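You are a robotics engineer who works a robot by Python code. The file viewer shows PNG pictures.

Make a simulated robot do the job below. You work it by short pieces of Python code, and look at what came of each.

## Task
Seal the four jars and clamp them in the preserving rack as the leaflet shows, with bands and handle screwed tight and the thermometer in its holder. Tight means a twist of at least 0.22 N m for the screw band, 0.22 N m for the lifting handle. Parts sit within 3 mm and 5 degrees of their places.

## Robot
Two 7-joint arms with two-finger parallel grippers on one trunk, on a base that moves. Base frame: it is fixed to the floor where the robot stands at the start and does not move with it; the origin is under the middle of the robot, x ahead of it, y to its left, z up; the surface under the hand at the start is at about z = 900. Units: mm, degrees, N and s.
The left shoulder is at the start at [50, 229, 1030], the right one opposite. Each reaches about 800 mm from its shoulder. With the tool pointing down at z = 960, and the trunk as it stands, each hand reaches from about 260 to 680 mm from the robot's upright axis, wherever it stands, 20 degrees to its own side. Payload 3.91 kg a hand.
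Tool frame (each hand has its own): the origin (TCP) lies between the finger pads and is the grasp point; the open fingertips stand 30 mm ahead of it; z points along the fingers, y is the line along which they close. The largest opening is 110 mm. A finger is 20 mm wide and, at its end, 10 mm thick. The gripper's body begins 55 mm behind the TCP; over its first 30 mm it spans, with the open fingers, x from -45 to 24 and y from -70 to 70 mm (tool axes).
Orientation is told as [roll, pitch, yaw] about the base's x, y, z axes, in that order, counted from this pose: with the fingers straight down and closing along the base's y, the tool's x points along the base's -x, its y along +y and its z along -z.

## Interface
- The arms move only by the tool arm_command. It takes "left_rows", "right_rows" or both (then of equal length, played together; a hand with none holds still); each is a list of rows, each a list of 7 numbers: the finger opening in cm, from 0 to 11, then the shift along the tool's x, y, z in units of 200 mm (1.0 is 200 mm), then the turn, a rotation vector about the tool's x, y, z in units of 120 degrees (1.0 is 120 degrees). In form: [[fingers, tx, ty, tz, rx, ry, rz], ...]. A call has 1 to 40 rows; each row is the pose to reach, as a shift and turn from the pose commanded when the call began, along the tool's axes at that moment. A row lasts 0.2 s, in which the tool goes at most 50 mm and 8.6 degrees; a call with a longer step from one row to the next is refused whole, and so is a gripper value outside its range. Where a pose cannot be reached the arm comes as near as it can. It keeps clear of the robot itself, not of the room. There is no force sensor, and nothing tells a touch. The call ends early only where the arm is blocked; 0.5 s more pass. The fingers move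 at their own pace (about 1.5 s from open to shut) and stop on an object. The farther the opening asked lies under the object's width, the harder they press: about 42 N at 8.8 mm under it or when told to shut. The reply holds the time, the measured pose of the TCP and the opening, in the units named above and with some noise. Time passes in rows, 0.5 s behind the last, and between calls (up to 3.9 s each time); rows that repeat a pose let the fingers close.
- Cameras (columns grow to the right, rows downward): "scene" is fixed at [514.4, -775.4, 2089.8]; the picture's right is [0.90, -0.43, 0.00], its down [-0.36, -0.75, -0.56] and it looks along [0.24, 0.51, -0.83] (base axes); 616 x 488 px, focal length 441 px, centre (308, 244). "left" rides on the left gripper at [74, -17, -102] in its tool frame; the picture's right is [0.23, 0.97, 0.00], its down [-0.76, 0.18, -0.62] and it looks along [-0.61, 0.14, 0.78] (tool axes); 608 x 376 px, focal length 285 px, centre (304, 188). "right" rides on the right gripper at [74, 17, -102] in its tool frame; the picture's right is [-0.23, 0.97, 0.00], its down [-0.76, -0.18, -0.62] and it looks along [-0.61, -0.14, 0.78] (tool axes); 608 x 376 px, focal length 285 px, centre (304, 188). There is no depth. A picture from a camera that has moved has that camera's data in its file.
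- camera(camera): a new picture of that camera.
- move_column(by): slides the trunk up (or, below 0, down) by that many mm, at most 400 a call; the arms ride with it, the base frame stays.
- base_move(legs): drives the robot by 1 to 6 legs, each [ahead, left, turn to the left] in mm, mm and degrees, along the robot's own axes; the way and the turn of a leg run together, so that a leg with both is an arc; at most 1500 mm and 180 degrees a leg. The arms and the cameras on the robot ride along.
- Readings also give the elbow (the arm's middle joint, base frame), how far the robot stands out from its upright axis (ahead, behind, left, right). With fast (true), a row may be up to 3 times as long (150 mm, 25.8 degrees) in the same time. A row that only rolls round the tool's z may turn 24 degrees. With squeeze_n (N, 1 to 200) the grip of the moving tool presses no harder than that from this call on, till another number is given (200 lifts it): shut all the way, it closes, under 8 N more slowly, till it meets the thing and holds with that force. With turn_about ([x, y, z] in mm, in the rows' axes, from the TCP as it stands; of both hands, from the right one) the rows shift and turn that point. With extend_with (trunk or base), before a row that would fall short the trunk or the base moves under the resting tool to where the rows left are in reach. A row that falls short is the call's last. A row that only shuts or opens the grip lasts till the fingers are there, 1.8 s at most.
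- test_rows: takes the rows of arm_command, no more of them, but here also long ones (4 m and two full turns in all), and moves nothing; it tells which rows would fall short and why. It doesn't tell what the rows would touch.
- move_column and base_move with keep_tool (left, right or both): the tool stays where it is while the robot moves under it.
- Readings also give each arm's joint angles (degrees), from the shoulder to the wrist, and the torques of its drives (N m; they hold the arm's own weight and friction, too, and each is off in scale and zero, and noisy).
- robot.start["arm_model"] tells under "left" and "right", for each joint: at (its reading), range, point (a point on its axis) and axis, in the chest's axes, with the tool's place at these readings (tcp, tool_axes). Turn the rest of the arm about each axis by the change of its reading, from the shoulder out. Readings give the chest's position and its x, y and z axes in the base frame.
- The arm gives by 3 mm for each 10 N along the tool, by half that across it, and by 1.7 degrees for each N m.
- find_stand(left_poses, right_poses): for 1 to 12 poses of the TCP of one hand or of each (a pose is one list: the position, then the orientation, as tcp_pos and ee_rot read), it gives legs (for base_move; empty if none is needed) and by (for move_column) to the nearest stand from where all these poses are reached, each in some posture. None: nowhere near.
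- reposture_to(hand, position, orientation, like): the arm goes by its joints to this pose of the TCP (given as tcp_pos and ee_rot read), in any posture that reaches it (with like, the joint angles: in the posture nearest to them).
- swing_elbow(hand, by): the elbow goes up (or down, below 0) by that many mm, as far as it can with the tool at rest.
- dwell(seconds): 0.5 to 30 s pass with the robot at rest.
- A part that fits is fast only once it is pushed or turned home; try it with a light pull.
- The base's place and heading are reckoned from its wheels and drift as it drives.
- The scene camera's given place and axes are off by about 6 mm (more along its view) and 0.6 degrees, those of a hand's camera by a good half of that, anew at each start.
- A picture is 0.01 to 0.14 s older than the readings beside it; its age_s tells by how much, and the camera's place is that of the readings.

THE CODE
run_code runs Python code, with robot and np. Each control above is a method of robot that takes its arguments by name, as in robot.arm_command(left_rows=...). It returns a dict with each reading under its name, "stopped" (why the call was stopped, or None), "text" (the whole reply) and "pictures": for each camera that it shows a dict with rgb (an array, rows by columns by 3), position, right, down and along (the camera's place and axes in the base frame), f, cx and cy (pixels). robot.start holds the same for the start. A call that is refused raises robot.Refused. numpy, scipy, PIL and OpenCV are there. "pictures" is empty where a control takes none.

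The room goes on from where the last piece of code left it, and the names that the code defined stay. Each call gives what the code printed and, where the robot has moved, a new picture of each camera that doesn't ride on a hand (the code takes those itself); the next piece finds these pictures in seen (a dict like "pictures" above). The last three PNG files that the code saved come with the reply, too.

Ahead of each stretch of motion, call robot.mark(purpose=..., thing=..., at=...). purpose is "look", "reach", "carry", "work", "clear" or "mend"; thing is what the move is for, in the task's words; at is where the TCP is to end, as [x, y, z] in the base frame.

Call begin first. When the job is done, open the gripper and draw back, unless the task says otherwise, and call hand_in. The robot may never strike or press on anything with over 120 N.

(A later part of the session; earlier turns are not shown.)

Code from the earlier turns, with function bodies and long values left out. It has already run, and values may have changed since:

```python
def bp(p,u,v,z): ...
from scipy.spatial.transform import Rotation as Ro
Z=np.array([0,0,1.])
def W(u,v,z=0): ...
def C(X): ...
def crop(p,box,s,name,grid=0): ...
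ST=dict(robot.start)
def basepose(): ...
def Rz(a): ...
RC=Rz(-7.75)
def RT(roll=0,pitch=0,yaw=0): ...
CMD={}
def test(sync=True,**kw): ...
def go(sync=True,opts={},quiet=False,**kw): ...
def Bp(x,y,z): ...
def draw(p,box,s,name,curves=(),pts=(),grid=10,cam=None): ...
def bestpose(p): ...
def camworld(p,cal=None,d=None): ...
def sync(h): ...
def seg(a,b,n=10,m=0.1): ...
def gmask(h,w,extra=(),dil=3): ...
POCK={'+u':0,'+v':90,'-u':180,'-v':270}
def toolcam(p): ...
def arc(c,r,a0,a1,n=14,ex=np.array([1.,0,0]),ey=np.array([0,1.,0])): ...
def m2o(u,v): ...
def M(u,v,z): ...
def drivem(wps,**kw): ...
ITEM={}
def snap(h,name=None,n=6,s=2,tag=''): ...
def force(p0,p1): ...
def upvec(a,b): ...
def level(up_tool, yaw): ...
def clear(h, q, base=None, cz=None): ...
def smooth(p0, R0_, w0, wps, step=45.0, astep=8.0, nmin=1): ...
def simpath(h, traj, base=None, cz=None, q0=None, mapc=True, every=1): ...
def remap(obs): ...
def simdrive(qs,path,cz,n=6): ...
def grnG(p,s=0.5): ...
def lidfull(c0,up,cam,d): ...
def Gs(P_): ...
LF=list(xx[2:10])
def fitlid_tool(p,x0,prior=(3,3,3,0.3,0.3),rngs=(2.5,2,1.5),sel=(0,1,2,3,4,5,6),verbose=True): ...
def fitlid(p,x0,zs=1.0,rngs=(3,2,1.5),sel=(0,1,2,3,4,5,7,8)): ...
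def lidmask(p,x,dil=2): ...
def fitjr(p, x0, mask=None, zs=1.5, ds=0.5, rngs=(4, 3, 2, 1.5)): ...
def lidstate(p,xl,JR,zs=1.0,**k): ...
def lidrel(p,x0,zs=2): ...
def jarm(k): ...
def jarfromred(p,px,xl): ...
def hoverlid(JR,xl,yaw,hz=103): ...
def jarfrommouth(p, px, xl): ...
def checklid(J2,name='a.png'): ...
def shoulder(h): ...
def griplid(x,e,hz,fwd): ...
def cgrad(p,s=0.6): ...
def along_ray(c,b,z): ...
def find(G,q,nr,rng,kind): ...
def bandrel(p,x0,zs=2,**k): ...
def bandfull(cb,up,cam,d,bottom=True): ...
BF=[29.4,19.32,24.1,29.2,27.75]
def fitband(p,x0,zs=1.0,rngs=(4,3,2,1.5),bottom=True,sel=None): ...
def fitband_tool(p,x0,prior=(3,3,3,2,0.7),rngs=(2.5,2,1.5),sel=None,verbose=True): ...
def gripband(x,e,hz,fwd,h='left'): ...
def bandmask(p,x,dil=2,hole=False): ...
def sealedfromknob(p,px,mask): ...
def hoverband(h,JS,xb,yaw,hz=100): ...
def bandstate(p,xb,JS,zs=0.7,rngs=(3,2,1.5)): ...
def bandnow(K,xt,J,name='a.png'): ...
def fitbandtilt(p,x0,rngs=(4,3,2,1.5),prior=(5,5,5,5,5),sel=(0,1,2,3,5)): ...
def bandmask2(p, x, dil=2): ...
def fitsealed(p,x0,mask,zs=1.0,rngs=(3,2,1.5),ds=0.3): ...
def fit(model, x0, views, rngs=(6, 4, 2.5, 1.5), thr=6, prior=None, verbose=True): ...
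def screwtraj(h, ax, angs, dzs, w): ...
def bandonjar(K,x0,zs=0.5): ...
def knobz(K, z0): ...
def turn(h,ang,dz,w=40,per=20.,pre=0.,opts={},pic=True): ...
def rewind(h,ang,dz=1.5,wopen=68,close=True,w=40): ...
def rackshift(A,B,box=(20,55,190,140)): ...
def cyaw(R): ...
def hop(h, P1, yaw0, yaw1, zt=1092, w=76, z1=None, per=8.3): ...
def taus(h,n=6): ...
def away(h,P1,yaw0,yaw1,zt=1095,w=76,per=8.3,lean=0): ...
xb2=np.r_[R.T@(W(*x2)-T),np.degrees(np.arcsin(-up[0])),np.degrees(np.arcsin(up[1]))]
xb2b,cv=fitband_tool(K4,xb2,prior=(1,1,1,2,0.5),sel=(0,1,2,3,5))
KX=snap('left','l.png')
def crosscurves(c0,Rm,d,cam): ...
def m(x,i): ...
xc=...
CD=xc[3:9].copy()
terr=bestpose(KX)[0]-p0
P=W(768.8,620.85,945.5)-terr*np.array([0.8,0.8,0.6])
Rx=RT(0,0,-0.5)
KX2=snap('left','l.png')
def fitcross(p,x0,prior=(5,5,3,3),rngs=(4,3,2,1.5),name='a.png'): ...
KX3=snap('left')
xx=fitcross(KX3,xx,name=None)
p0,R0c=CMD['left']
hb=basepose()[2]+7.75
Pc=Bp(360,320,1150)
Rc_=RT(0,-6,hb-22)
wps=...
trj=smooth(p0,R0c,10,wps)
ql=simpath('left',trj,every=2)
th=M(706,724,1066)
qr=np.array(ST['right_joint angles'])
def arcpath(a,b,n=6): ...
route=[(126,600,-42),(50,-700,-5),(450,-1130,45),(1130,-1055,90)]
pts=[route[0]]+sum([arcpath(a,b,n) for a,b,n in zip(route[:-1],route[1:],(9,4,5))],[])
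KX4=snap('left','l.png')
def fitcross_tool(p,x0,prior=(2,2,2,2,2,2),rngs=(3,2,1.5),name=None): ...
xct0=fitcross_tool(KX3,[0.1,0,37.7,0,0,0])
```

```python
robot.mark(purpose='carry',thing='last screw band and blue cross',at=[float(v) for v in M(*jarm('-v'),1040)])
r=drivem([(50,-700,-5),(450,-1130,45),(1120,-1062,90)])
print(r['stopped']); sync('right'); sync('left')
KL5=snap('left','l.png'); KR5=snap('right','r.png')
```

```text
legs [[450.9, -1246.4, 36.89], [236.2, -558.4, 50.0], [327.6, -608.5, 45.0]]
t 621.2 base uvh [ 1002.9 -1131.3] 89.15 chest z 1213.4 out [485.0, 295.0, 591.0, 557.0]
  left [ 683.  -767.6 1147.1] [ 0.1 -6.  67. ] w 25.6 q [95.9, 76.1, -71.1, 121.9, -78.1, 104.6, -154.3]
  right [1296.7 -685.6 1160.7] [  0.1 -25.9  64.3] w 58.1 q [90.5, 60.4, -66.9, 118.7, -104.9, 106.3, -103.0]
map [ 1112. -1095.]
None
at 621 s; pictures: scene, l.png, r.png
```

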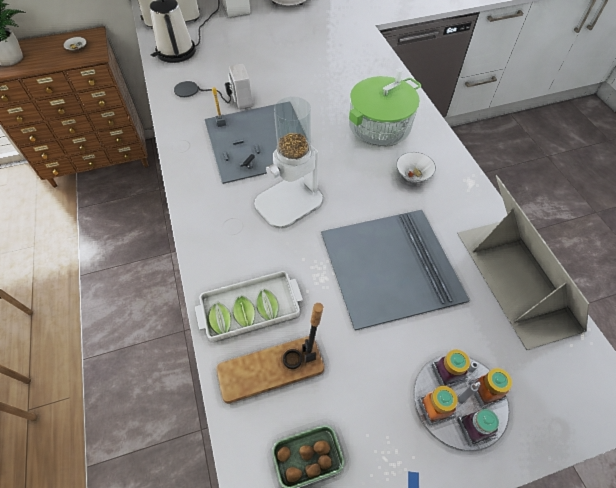

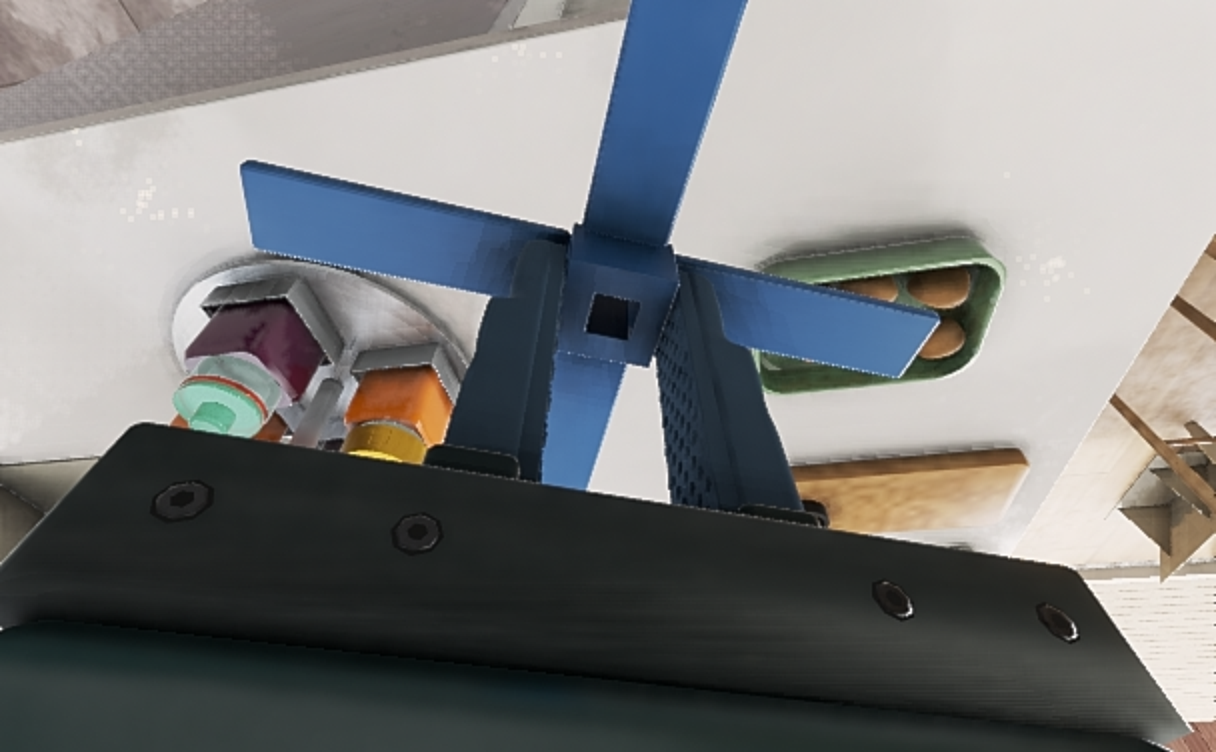

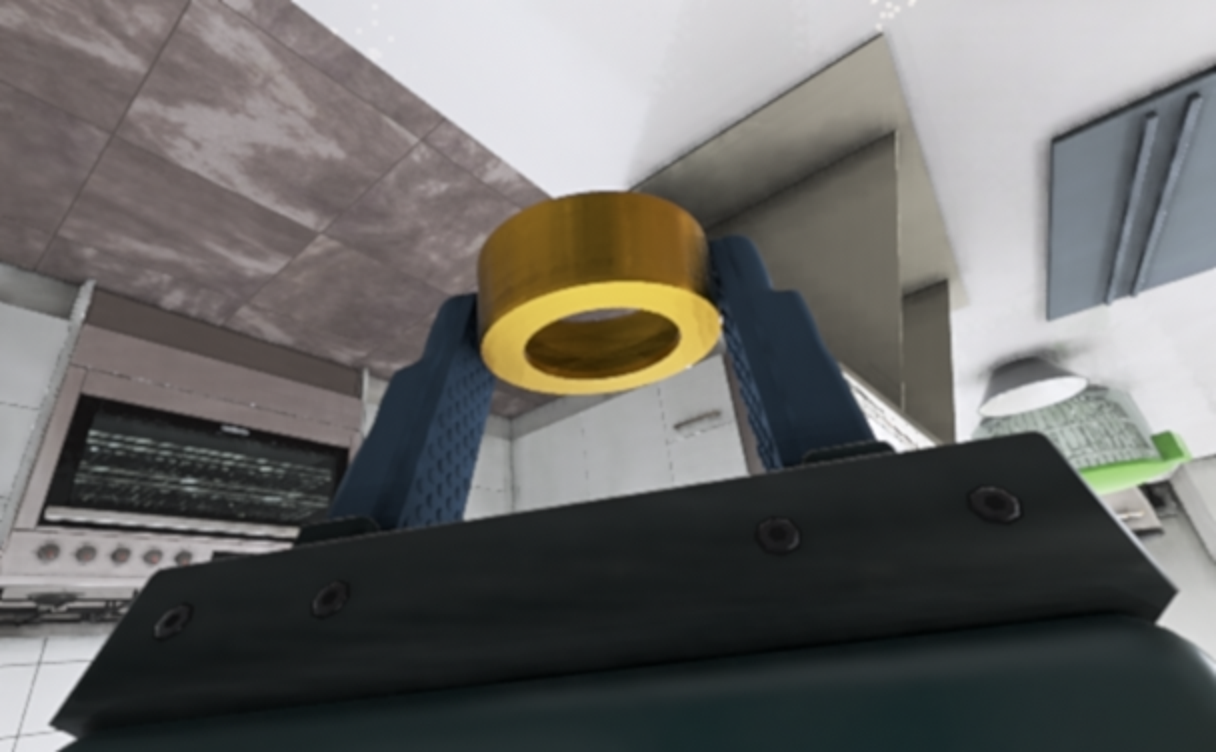

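```python
print(POCK, LF)
c=camworld(KL5); crop(KL5,(70,120,250,240),6,'a.png',10)
print(C(bp(c,110,203,1002.6)),m2o(*jarm('-v')))
c=camworld(KR5); print(C(bp(c,526.5,70,907)),m2o(*ITEM['mC']),C(bp(c,524,160,907)),m2o(*ITEM['mB']))
```

```text
{'+u': 0, '+v': 90, '-u': 180, '-v': 270} [np.float64(25.318339843117105), np.float64(5.562877533278968), np.float64(10.220013763925868), np.float64(10.837789009596504), np.float64(22.138694216277077), np.float64(8.755039901474442), np.float64(24.94933855029119), np.float64(17.3)]
[ 956.63679888 -632.12671432 1002.6       ] [ 980.27386133 -634.67406443]
[1122.96636955 -307.25219684  907.        ] [1146.07660265 -306.78883648] [1135.84045299   53.47515328  907.        ] [1163.36018295   50.44449327]
at 621 s; pictures: a.png
```

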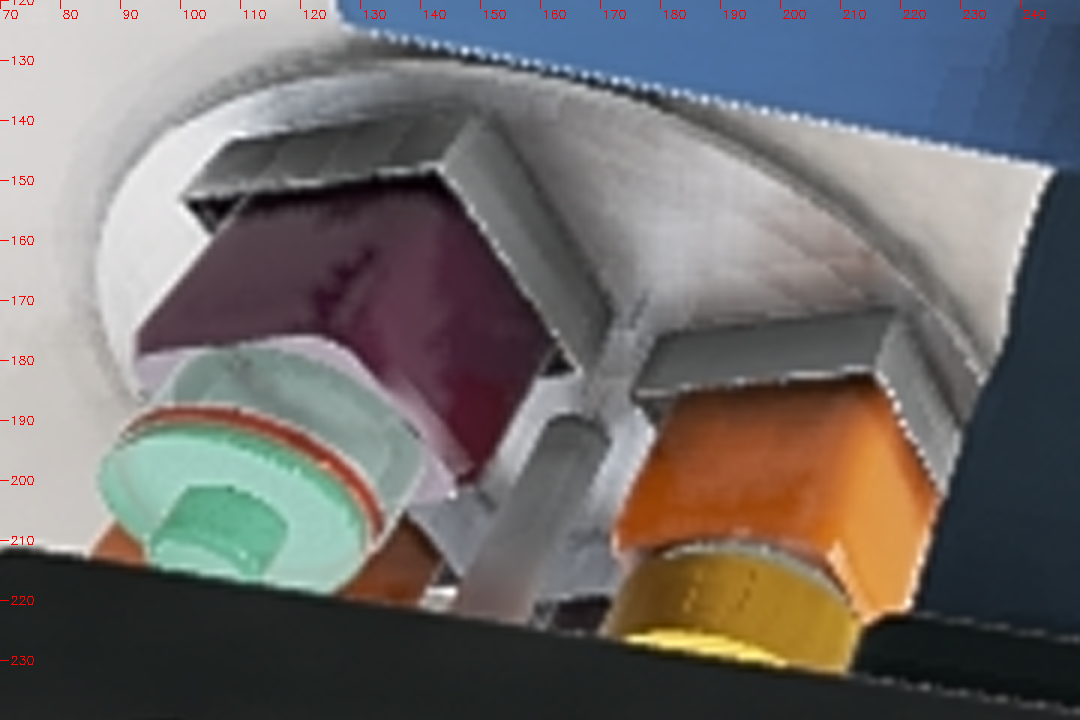

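```python
remap([(jarm('-v'),(957.5,-631.5)),(ITEM['mC'],(1123,-307.3)),(ITEM['mB'],(1135.8,53.5))])
J=np.array([957.5,-631.5,907,0,0.])
xb2c,cv=fitband_tool(KR5,xb2b,prior=(1,1,1,2,0.5),sel=(0,1,2,3,5))
xb=(xb2+xb2b+xb2c)/3; print(xb)
yawb=118
Rp=level(upvec(*xb[3:5]),yawb); P=W(*J[:3])-Rp@xb[:3]
wps=[dict(p=P+Z*175+W(70,-35,0),R=RT(0,-28,yawb-10)),dict(p=P+Z*128,R=Rp,step=30)]
trj=smooth(*CMD['right'],40,wps); simpath('right',trj); t=test(sync=False,right=trj)
if 'every row' in t['text']:
    robot.mark(purpose='carry',thing='last screw band',at=[float(v) for v in P+Z*80.5])
    go(sync=False,right=trj); K=snap('right','r.png'); KL=snap('left','l.png')
```

```text
MAP {'t': array([-137.79981161,  -43.72031605]), 'a': np.float64(0.4703049429333435)} res [[0.3, -1.9], [-1.3, 2.7], [1.1, -0.8]]
fit [ 5.41 -0.42 36.69 28.12  0.36] n 116 of 126 med 0.19 inl 0.95
[ 5.28640366 -0.43277764 36.77822287 28.17204111  0.25946762]
0 [1249. -689. 1158.] [  91.   55.  -67.  121. -104.  106. -101.] 0.0 [405. 270. 209. 188. 276.]
1 [1206. -691. 1154.] [  91.   49.  -68.  122. -105.  105. -101.] 0.0 [375. 275. 214. 202. 286.]
2 [1166. -691. 1149.] [  91.   44.  -69.  122. -106.  104. -101.] 0.0 [347. 277. 222. 207. 297.]
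3 [1129. -690. 1143.] [  90.   39.  -70.  120. -107.  102. -103.] 0.0 [322. 274. 230. 207. 306.]
4 [1096. -687. 1135.] [  90.   34.  -72.  119. -109.  100. -105.] 0.0 [301. 267. 239. 209. 298.]
5 [1066. -684. 1127.] [  89.   30.  -73.  116. -110.   97. -109.] 0.0 [284. 260. 221. 196. 283.]
6 [1039. -679. 1119.] [  88.   27.  -74.  114. -111.   94. -114.] 0.0 [271. 252. 203. 184. 269.]
7 [1017. -673. 1110.] [  87.   24.  -75.  111. -113.   92. -117.] 0.0 [259. 245. 185. 170. 253.]
8 [ 996. -665. 1098.] [  86.   20.  -76.  107. -114.   89. -119.] 0.0 [249. 238. 165. 151. 235.]
9 [ 978. -655. 1084.] [  85.   18.  -78.  104. -116.   86. -123.] 0.0 [242. 220. 144. 129. 215.]
10 [ 963. -643. 1070.] [  84.   16.  -79.   99. -117.   83. -127.] 0.0 [237. 198. 122. 106. 194.]
11 rows: every row is in reach
right n 11 t 623.9 at [ 962.8 -641.7 1070.2] err [-0.4  1.1  0.3] [ 0.1  -0.34 -0.26] w 58.1 q [86.1, 15.6, -81.2, 98.9, -115.4, 81.6, -125.6] cz 1213.3
at 624 s; pictures: scene, r.png, l.png
```

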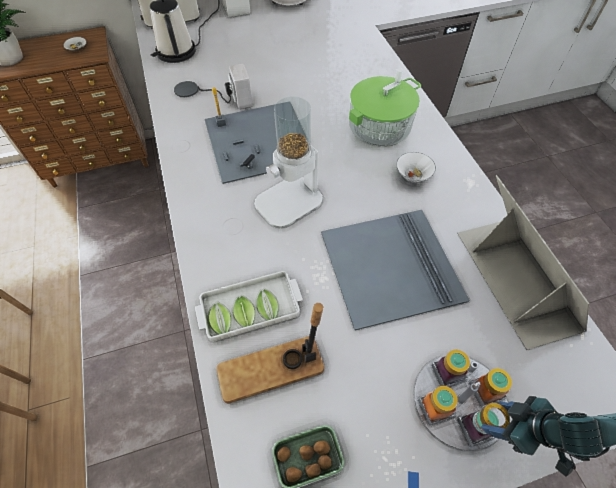

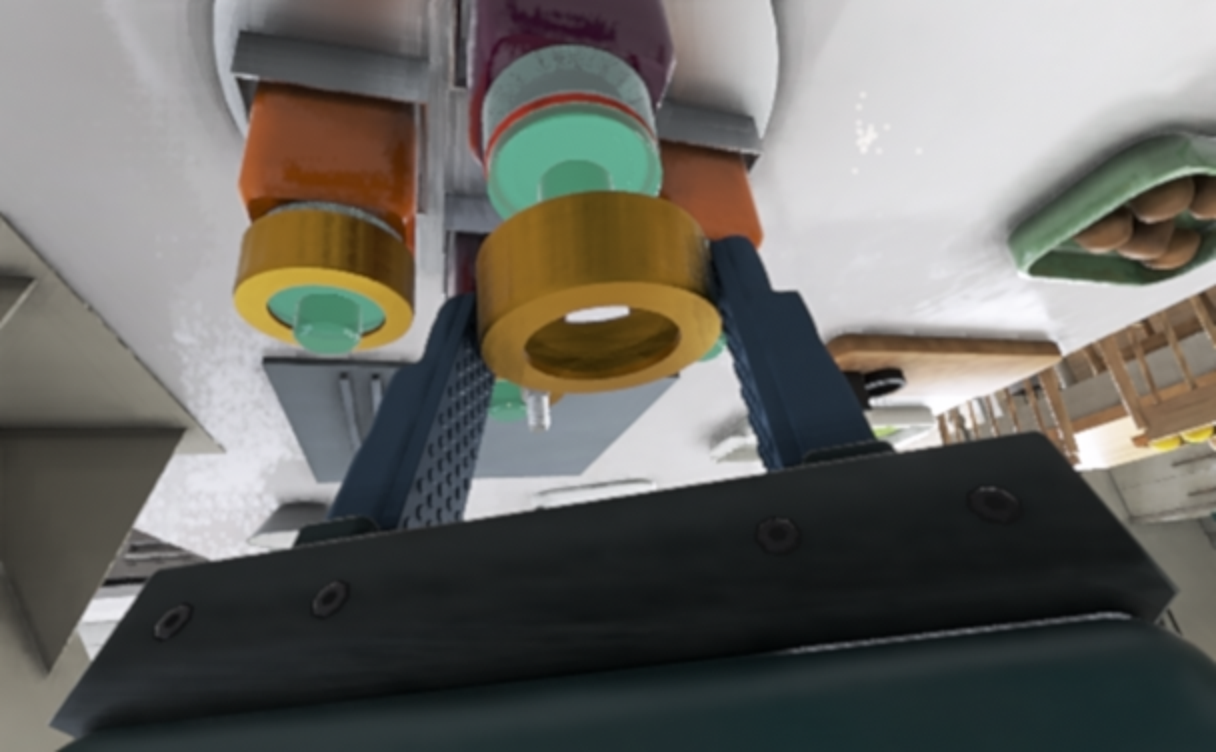

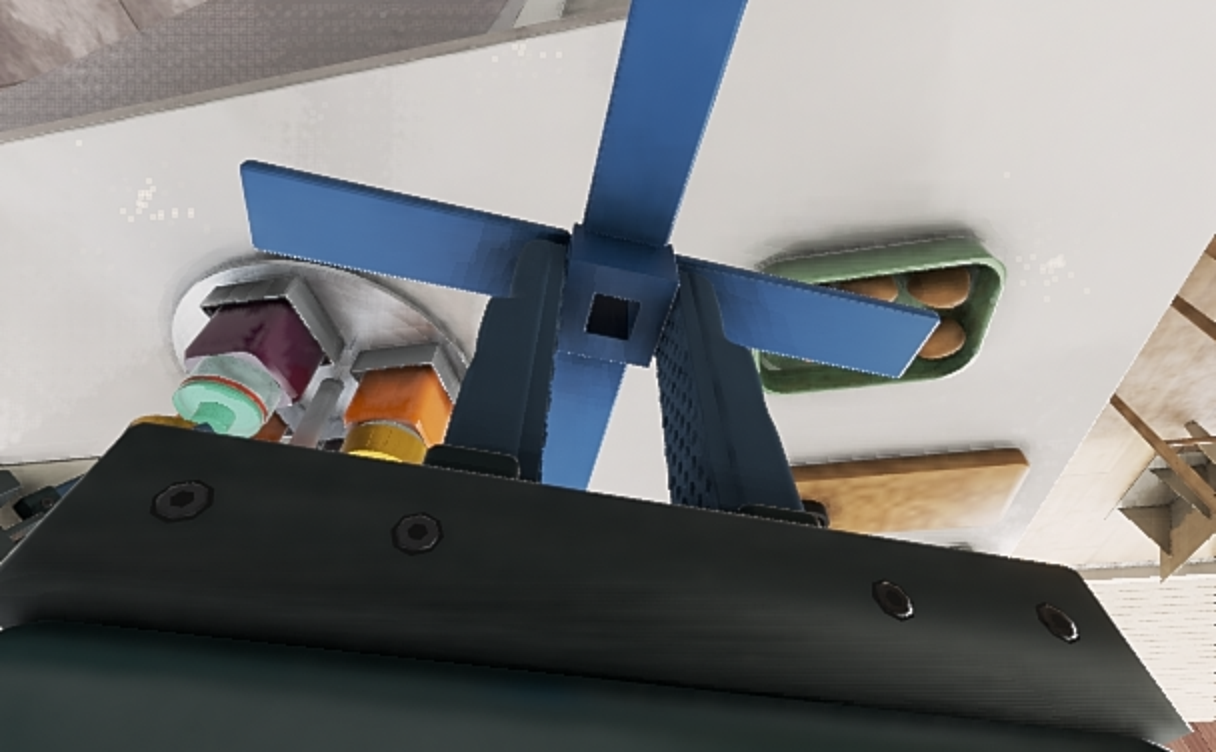

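```python
KB1=K; c=camworld(K)
# near edge of the lid disc (top face) as start
X=bp(c,287.5,53.5,1002.6); d=X-c['position']; d[2]=0; X=C(X+d/np.linalg.norm(d)*LF[0]); print(X)
JS,cv=fitsealed(K,[X[0],X[1],906.8,0,0],bandmask(K,xb),zs=1.0,rngs=(2,1.5,1.5))
xt,cvb=fitband_tool(K,xb,prior=(1,1,1,2,0.5),sel=(0,1,2,3,5))
T,R=bestpose(K); print('band rel jar',C(T+R@xb[:3]-W(*JS[:3])))
draw(c,(220,10,380,130),7,'a.png',cv)
# left camera view of the same lid
cl=camworld(KL5); JL,cvl=fitsealed(KL5,JS,np.zeros((376,608),bool),zs=0.7,rngs=(3,2,1.5)); draw(cl,(70,150,170,230),9,'b.png',cvl)
```

```text
[ 956.54336443 -628.73545321 1002.6       ]
fit [ 956.5  -628.19  906.95   -0.08   -0.33] n 27 of 130 med 0.65 inl 0.63
fit [ 5.09 -0.37 37.27 28.14  0.19] n 112 of 126 med 0.23 inl 0.98
band rel jar [  1.21134888  -2.12129141 127.95417282]
fit [ 961.27 -626.84  907.41    0.14   -0.08] n 84 of 130 med 0.2 inl 0.95
at 624 s; pictures: a.png, b.png
```

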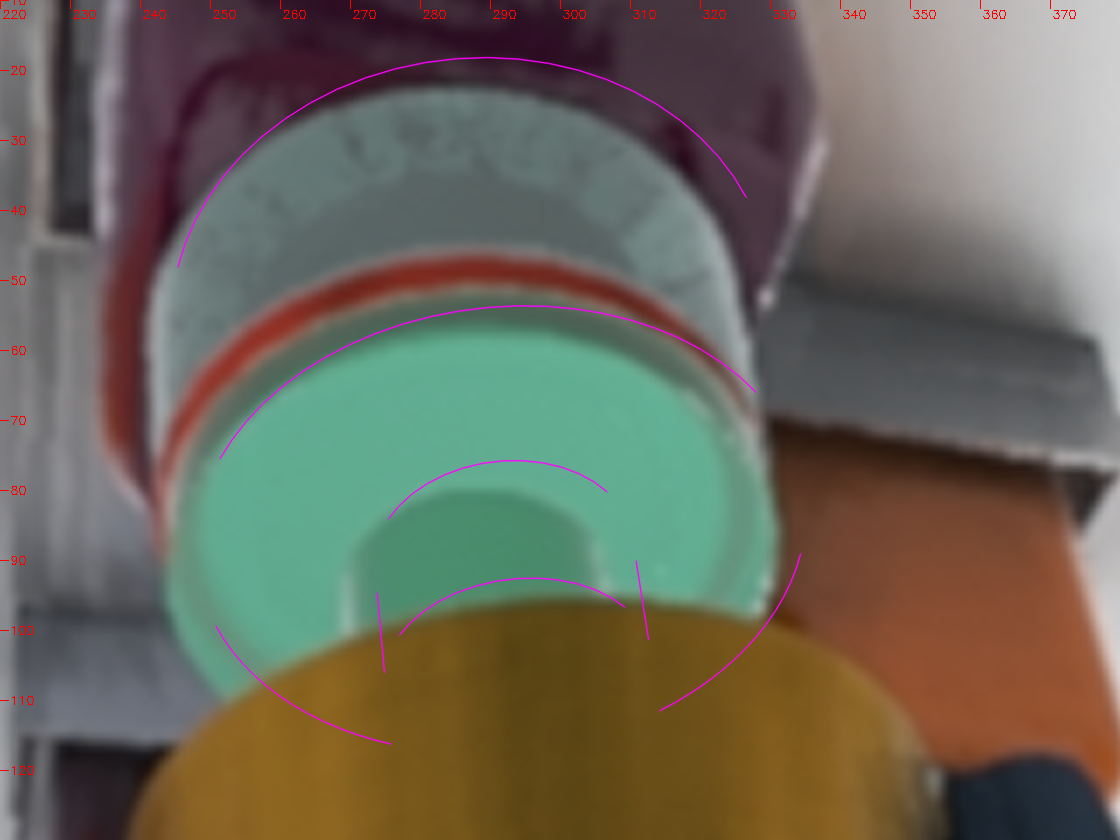

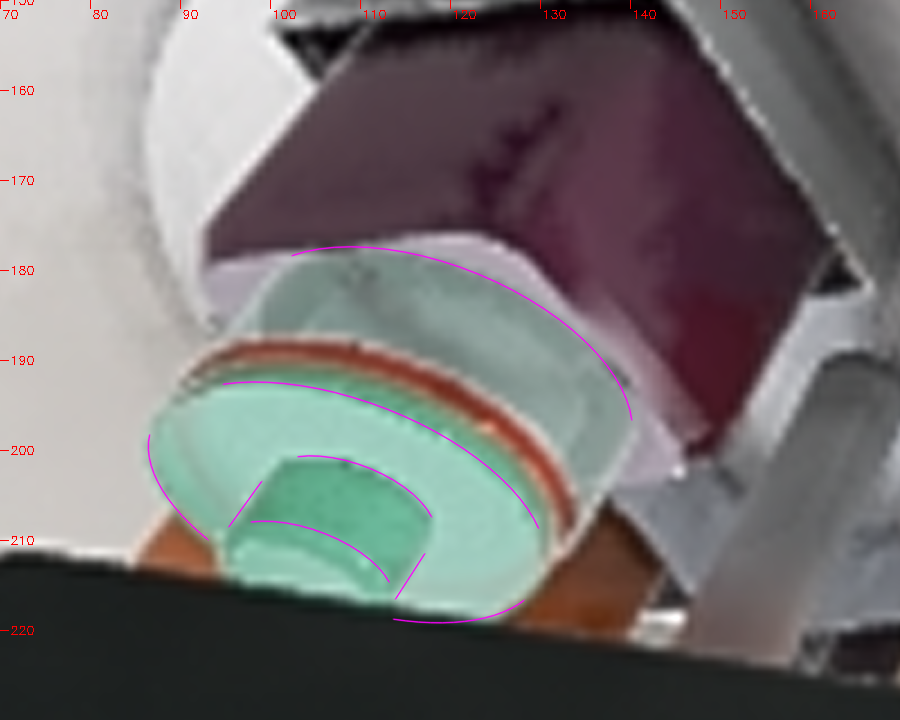

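```python
JS,cv=sealedfromknob(K,(287.3,79.8),bandmask(K,xb))
T,R=bestpose(K); print('band rel jar',C(T+R@xb[:3]-W(*JS[:3])))
draw(c,(220,10,380,130),7,'a.png',cv)
print(C(c['position']),C(cl['position']))
```

```text
fit [ 958.55 -626.12  908.18    0.06   -0.38] n 69 of 130 med 0.22 inl 0.97
band rel jar [ -0.84408379  -4.19261608 126.72894969]
[ 998.87318845 -750.58481002 1122.26769319] [ 667.94920616 -850.26218326 1236.41978226]
at 624 s; pictures: a.png
```

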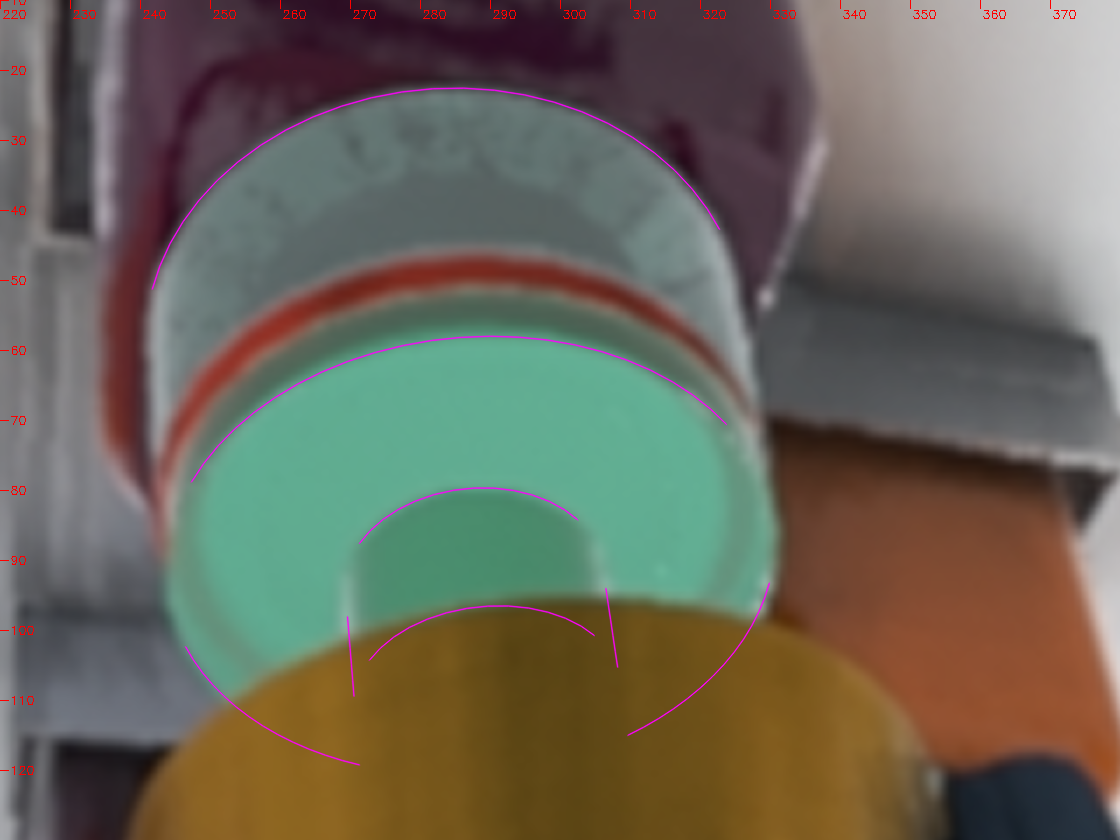

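```python
p0,R0c=CMD['right']
Rfix=Ro.from_rotvec(np.radians(RC@np.array([-0.05,0.25,0]))).as_matrix()
p1,R1=p0+W(1.0,3.7,99.5-126.7),R0c
go(sync=False,right=[dict(p=p0+W(0.9,3.4,-13),n=1),dict(p=p1,n=1)])
K=snap('right','r.png'); KL=snap('left'); KB2=K
JS2,cv=fitsealed(K,JS,bandmask(K,xb),zs=0.5,rngs=(3,2,1.5))
T,R=bestpose(K); print('band rel jar',C(T+R@xb[:3]-W(*JS2[:3])),C(T+R@xb[:3]-W(*JS[:3])),'tilt',np.degrees(C(R@upvec(*xb[3:5]))[:2]))
cvb=[(T+(R@P.T).T) for P,k in bandfull(xb[:3],upvec(*xb[3:5]),toolcam(K),BF)]
draw(camworld(K),(220,40,380,210),6,'a.png',cv+cvb)
crop(KL,(60,160,160,235),10,'b.png',10)
```

```text
right n 2 t 624.5 at [ 964.6 -638.7 1043.3] err [0.4 0.5 0.6] [ 0.06 -0.26 -0.31] w 58.1 q [83.6, 15.9, -83.3, 98.6, -118.2, 79.0, -125.3] cz 1213.3
fit [ 959.06 -627.35  907.83    0.06   -0.38] n 26 of 130 med 0.18 inl 1.0
band rel jar [ -0.09158317  -0.17028859 100.40306093] [  0.41405383  -1.3967775  100.05866672] tilt [-0.25186199 -0.11701601]
at 625 s; pictures: scene, r.png, a.png, b.png
```

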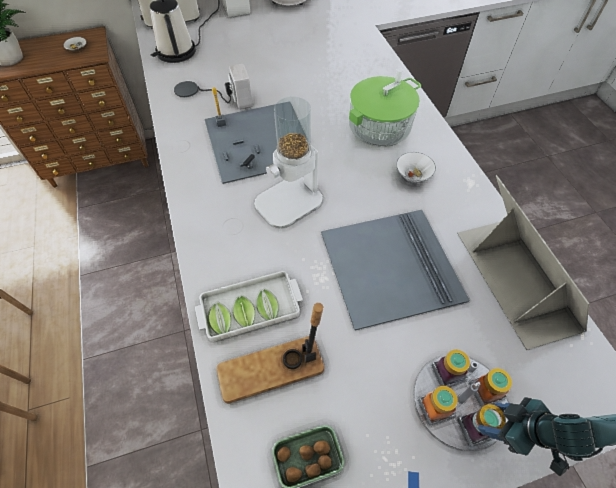

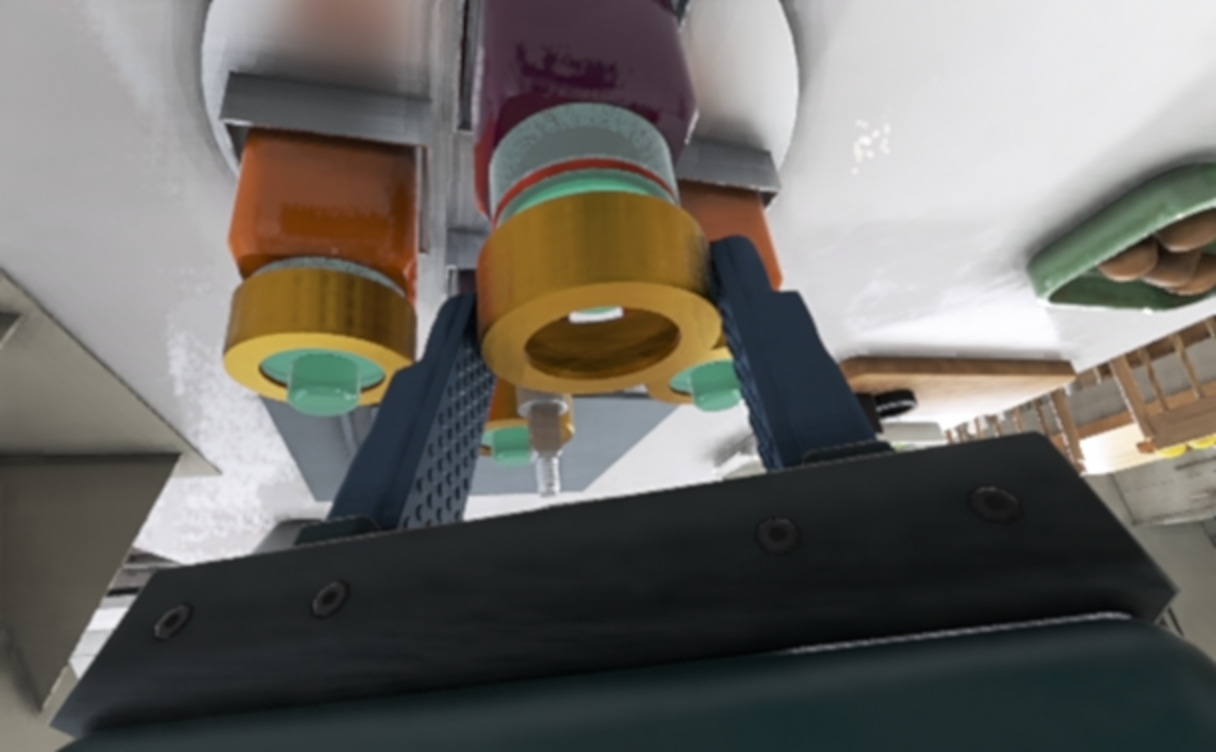

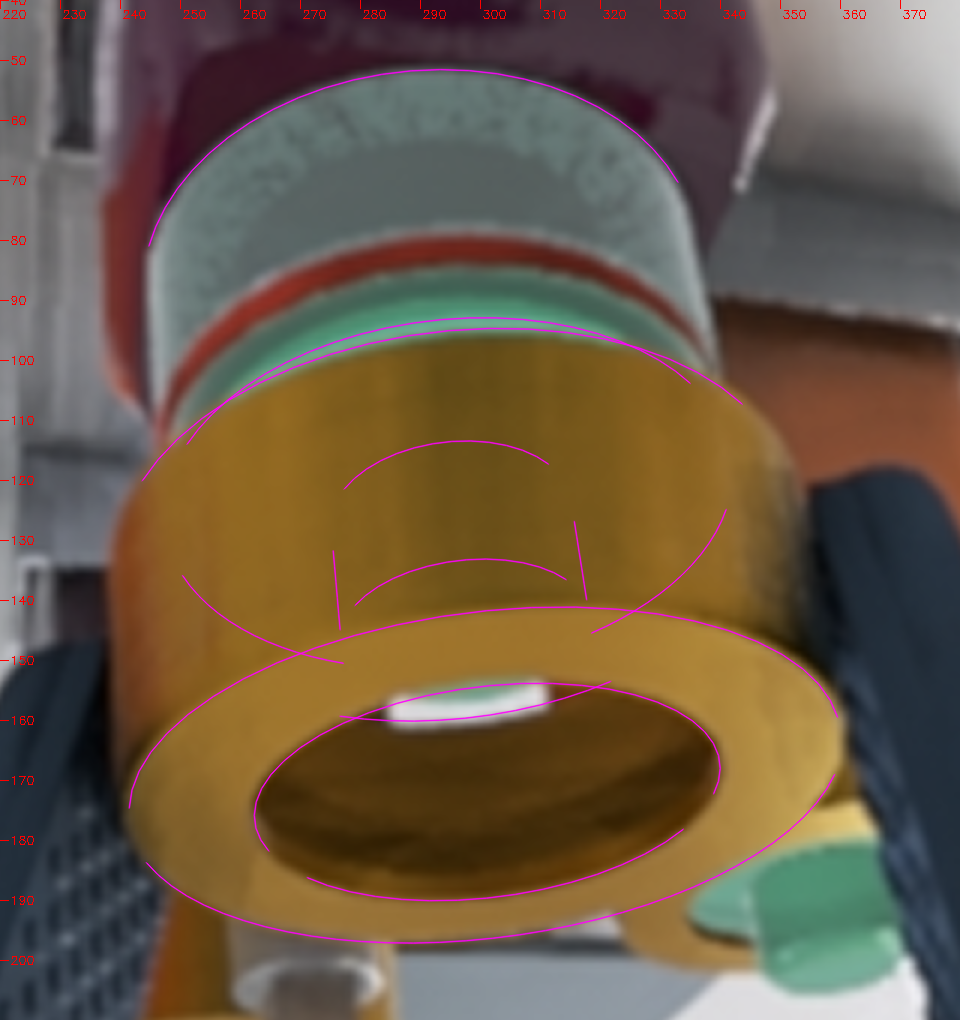

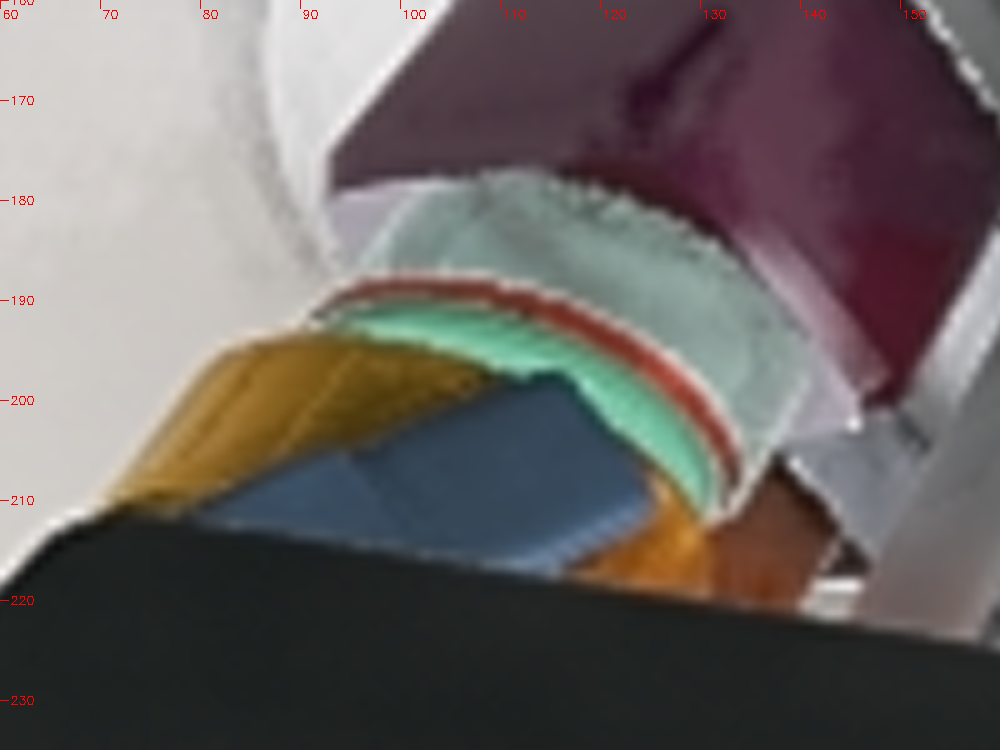

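```python
cl=camworld(KL); 
def jarmodel(c0,c):
    ex=c['position']-c0; ex[2]=0; D=np.linalg.norm(ex); ex/=D; ey=np.cross(Z,ex)
    sil=lambda r,h0,h1,s:(seg(c0+Z*h0+r*(s*ey*np.sqrt(1-(r/D)**2)+ex*r/D),c0+Z*h1+r*(s*ey*np.sqrt(1-(r/D)**2)+ex*r/D),10),'edge')
    return ex,ey,sil
def mJ(x,i):
    c0=W(*x[:3]); ex,ey,sil=jarmodel(c0,cl)
    return [sil(26.4,74,87,1),sil(26.4,74,87,-1),(arc(c0+Z*(85.6+LF[1]),LF[0],-70,70,24,ex,ey),'edge')]
msk=gmask('left',KL['w'],[],0)
JL2=fit(mJ,JL[:3],[(cl,cgrad(KL),msk)],rngs=(1.5,1.5),thr=6,prior=[3,3,0.3])
def mB(x,i):
    c0=W(*x[:3]); ex,ey,sil=jarmodel(c0,cl)
    return [sil(BF[0],2,21,-1),(arc(c0,BF[0],-75,-20,12,ex,ey),'edge'),(arc(c0,BF[0],50,75,6,ex,ey),'edge'),sil(BF[0],1,10,1)]
BL=fit(mB,JL2+[0,0,100.3],[(cl,cgrad(KL),msk)],rngs=(2,1.5),thr=6,prior=[3,3,1])
ex,ey,_=jarmodel(W(*JL2),cl); print('across',W(*(BL-JL2))@ey,'along',W(*(BL-JL2))@ex,'dz',BL[2]-JL2[2],C(ey))
draw(cl,(60,160,160,235),10,'b.png',[P for P,k in mJ(JL2,0)+mB(BL,0)])
```

```text
fit [ 961.35 -625.24  907.39] n 30 of 44 med 0.14 inl 0.87
fit [ 963.19 -626.75 1008.2 ] n 28 of 38 med 0.18 inl 1.0
across 2.315071098643592 along -0.5417184144522441 dz 100.80662159680026 [ 0.60898895 -0.79317871  0.        ]
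at 625 s; pictures: b.png
```

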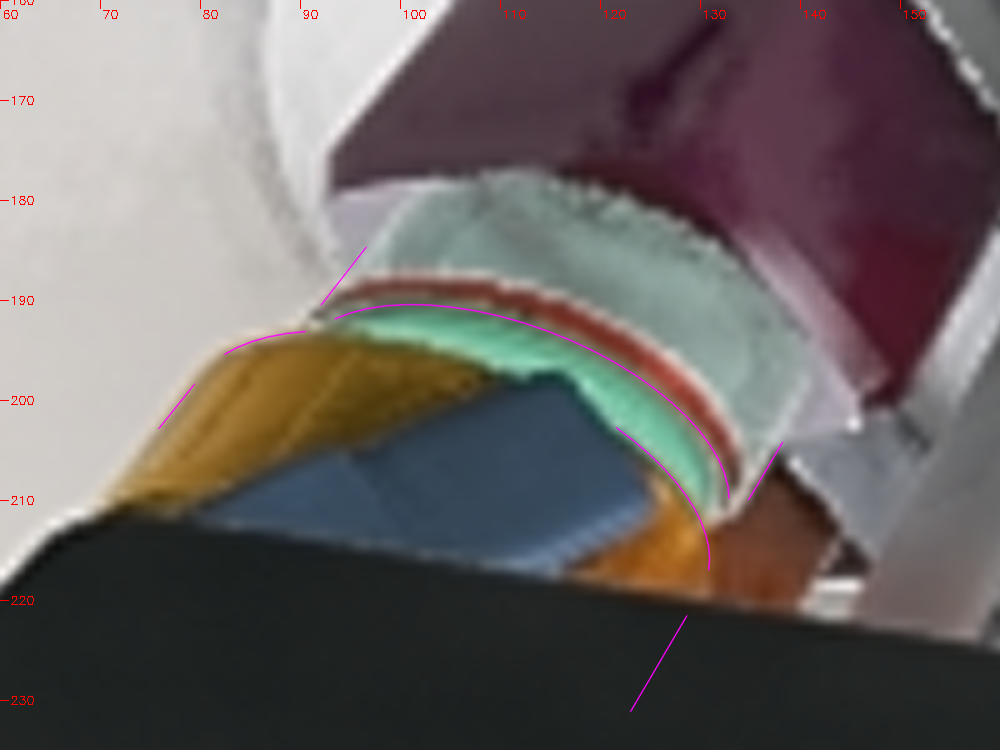

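```python
print(rackshift(KL5,KL,(95,130,235,190)))
c5=dict(cl); c5['rgb']=KL5['rgb']
def mL(x,i):
    c0=W(*x[:3]); ex,ey,sil=jarmodel(c0,cl); L=lidfull(c0+Z*85.6,Z,cl,LF)
    return [L[j] for j in (0,1,2,3,4,7,8)]
JL3=fit(mL,JL2,[(c5,cgrad(KL5),msk)],rngs=(1.5,1.5),thr=6,prior=[3,3,0.3])
def mB(x,i):
    c0=W(*x[:3]); ex,ey,sil=jarmodel(c0,cl)
    return [sil(BF[0],1,23,1),(arc(c0,BF[0],20,80,14,ex,ey),'edge'),(arc(c0,BF[0],-88,-50,10,ex,ey),'edge'),sil(BF[0],0,6,-1)]
BL=fit(mB,BL,[(cl,cgrad(KL),msk)],rngs=(2,1.5),thr=6,prior=[3,3,1])
print('across',W(*(BL-JL3))@ey,'along',W(*(BL-JL3))@ex,'dz',BL[2]-JL3[2],C(ey))
draw(cl,(60,160,160,235),10,'b.png',[P for P,k in mL(JL3,0)+mB(BL,0)])
draw(c5,(60,160,160,235),10,'a.png',[P for P,k in mL(JL3,0)])
```

```text
(0.15, -0.14)
fit [ 961.65 -626.43  907.39] n 90 of 118 med 0.18 inl 0.97
fit [ 963.31 -626.57 1008.5 ] n 27 of 44 med 0.16 inl 0.96
across 1.1215016504734707 along -1.2270956440246004 dz 101.11662665936899 [ 0.60898895 -0.79317871  0.        ]
at 625 s; pictures: b.png, a.png
```

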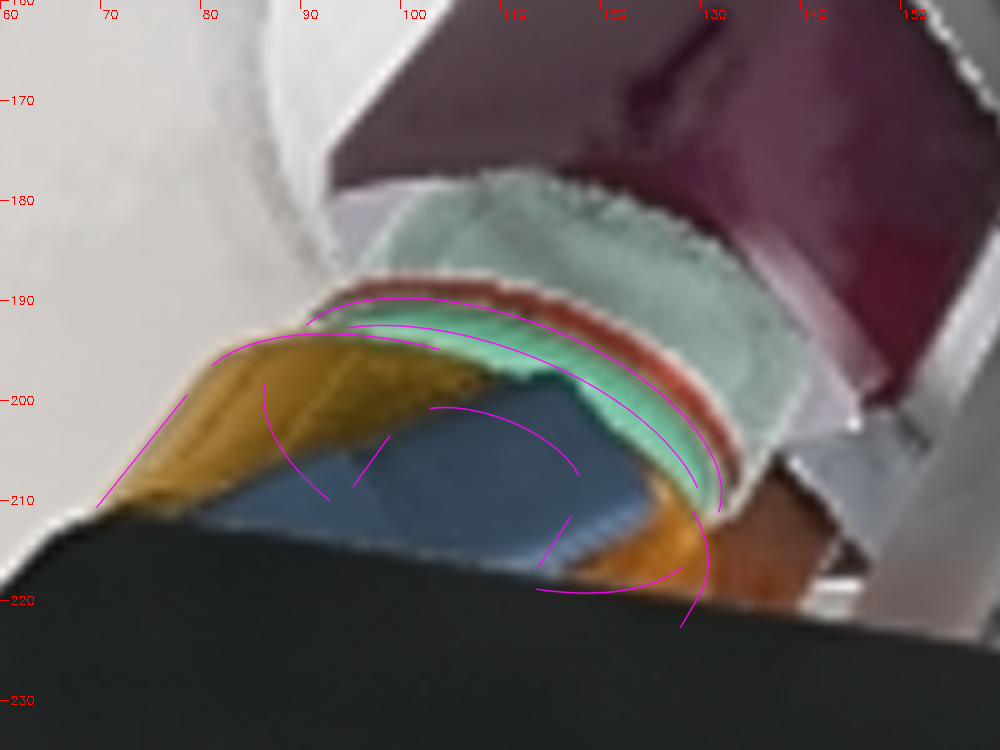

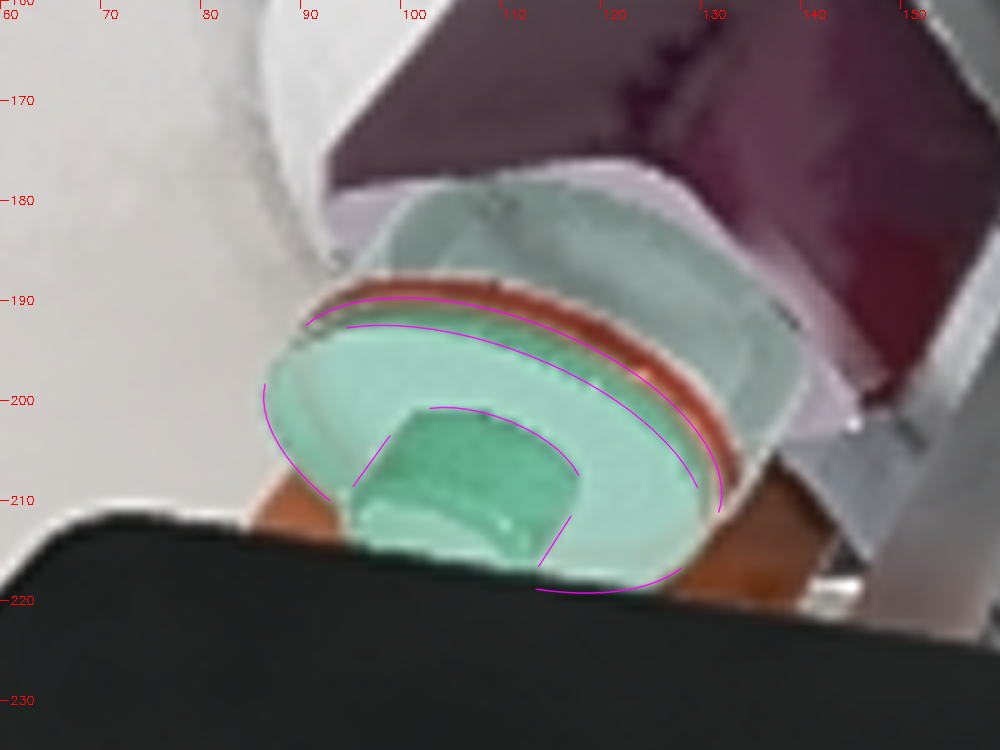

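```python
p0,R0c=CMD['right']; f=W(-0.4,0.9,0)
go(sync=False,right=[dict(p=p0+f*0.4-Z*5,n=1),dict(p=p0+f*0.4-Z*20.3,n=3)])
K=snap('right','r.png'); KL=snap('left'); KB3=K
xt,cvt=fitband_tool(K,xb,prior=(2,1,2,4,0.5),sel=(0,1,2,3,5))
T,R=bestpose(K); print('band rel jar',C(T+R@xt[:3]-W(*JS2[:3])),'tilt',np.degrees(C(R@upvec(*xt[3:5]))[:2]),'force',force(KB2,K))
cvb=[(T+(R@P.T).T) for P in cvt]
draw(camworld(K),(220,40,380,210),6,'a.png',cvb)
crop(KL,(60,160,160,235),10,'b.png',10)
```

```text
right n 4 t 625.7 at [ 966.3 -638.6 1027.4] err [2.3 0.2 5. ] [ 0.54 -0.11 -0.36] w 58.6 q [82.0, 16.2, -84.6, 98.6, -120.3, 77.3, -124.8] cz 1214.0
fit [ 3.63 -0.47 36.69 22.51  0.75] n 112 of 126 med 0.13 inl 0.97
band rel jar [ 0.38703612  1.69583298 85.42577696] tilt [ 2.1477758  -5.77749964] force [ 2.1 -1.2  7.3]
at 626 s; pictures: scene, r.png, a.png, b.png
```

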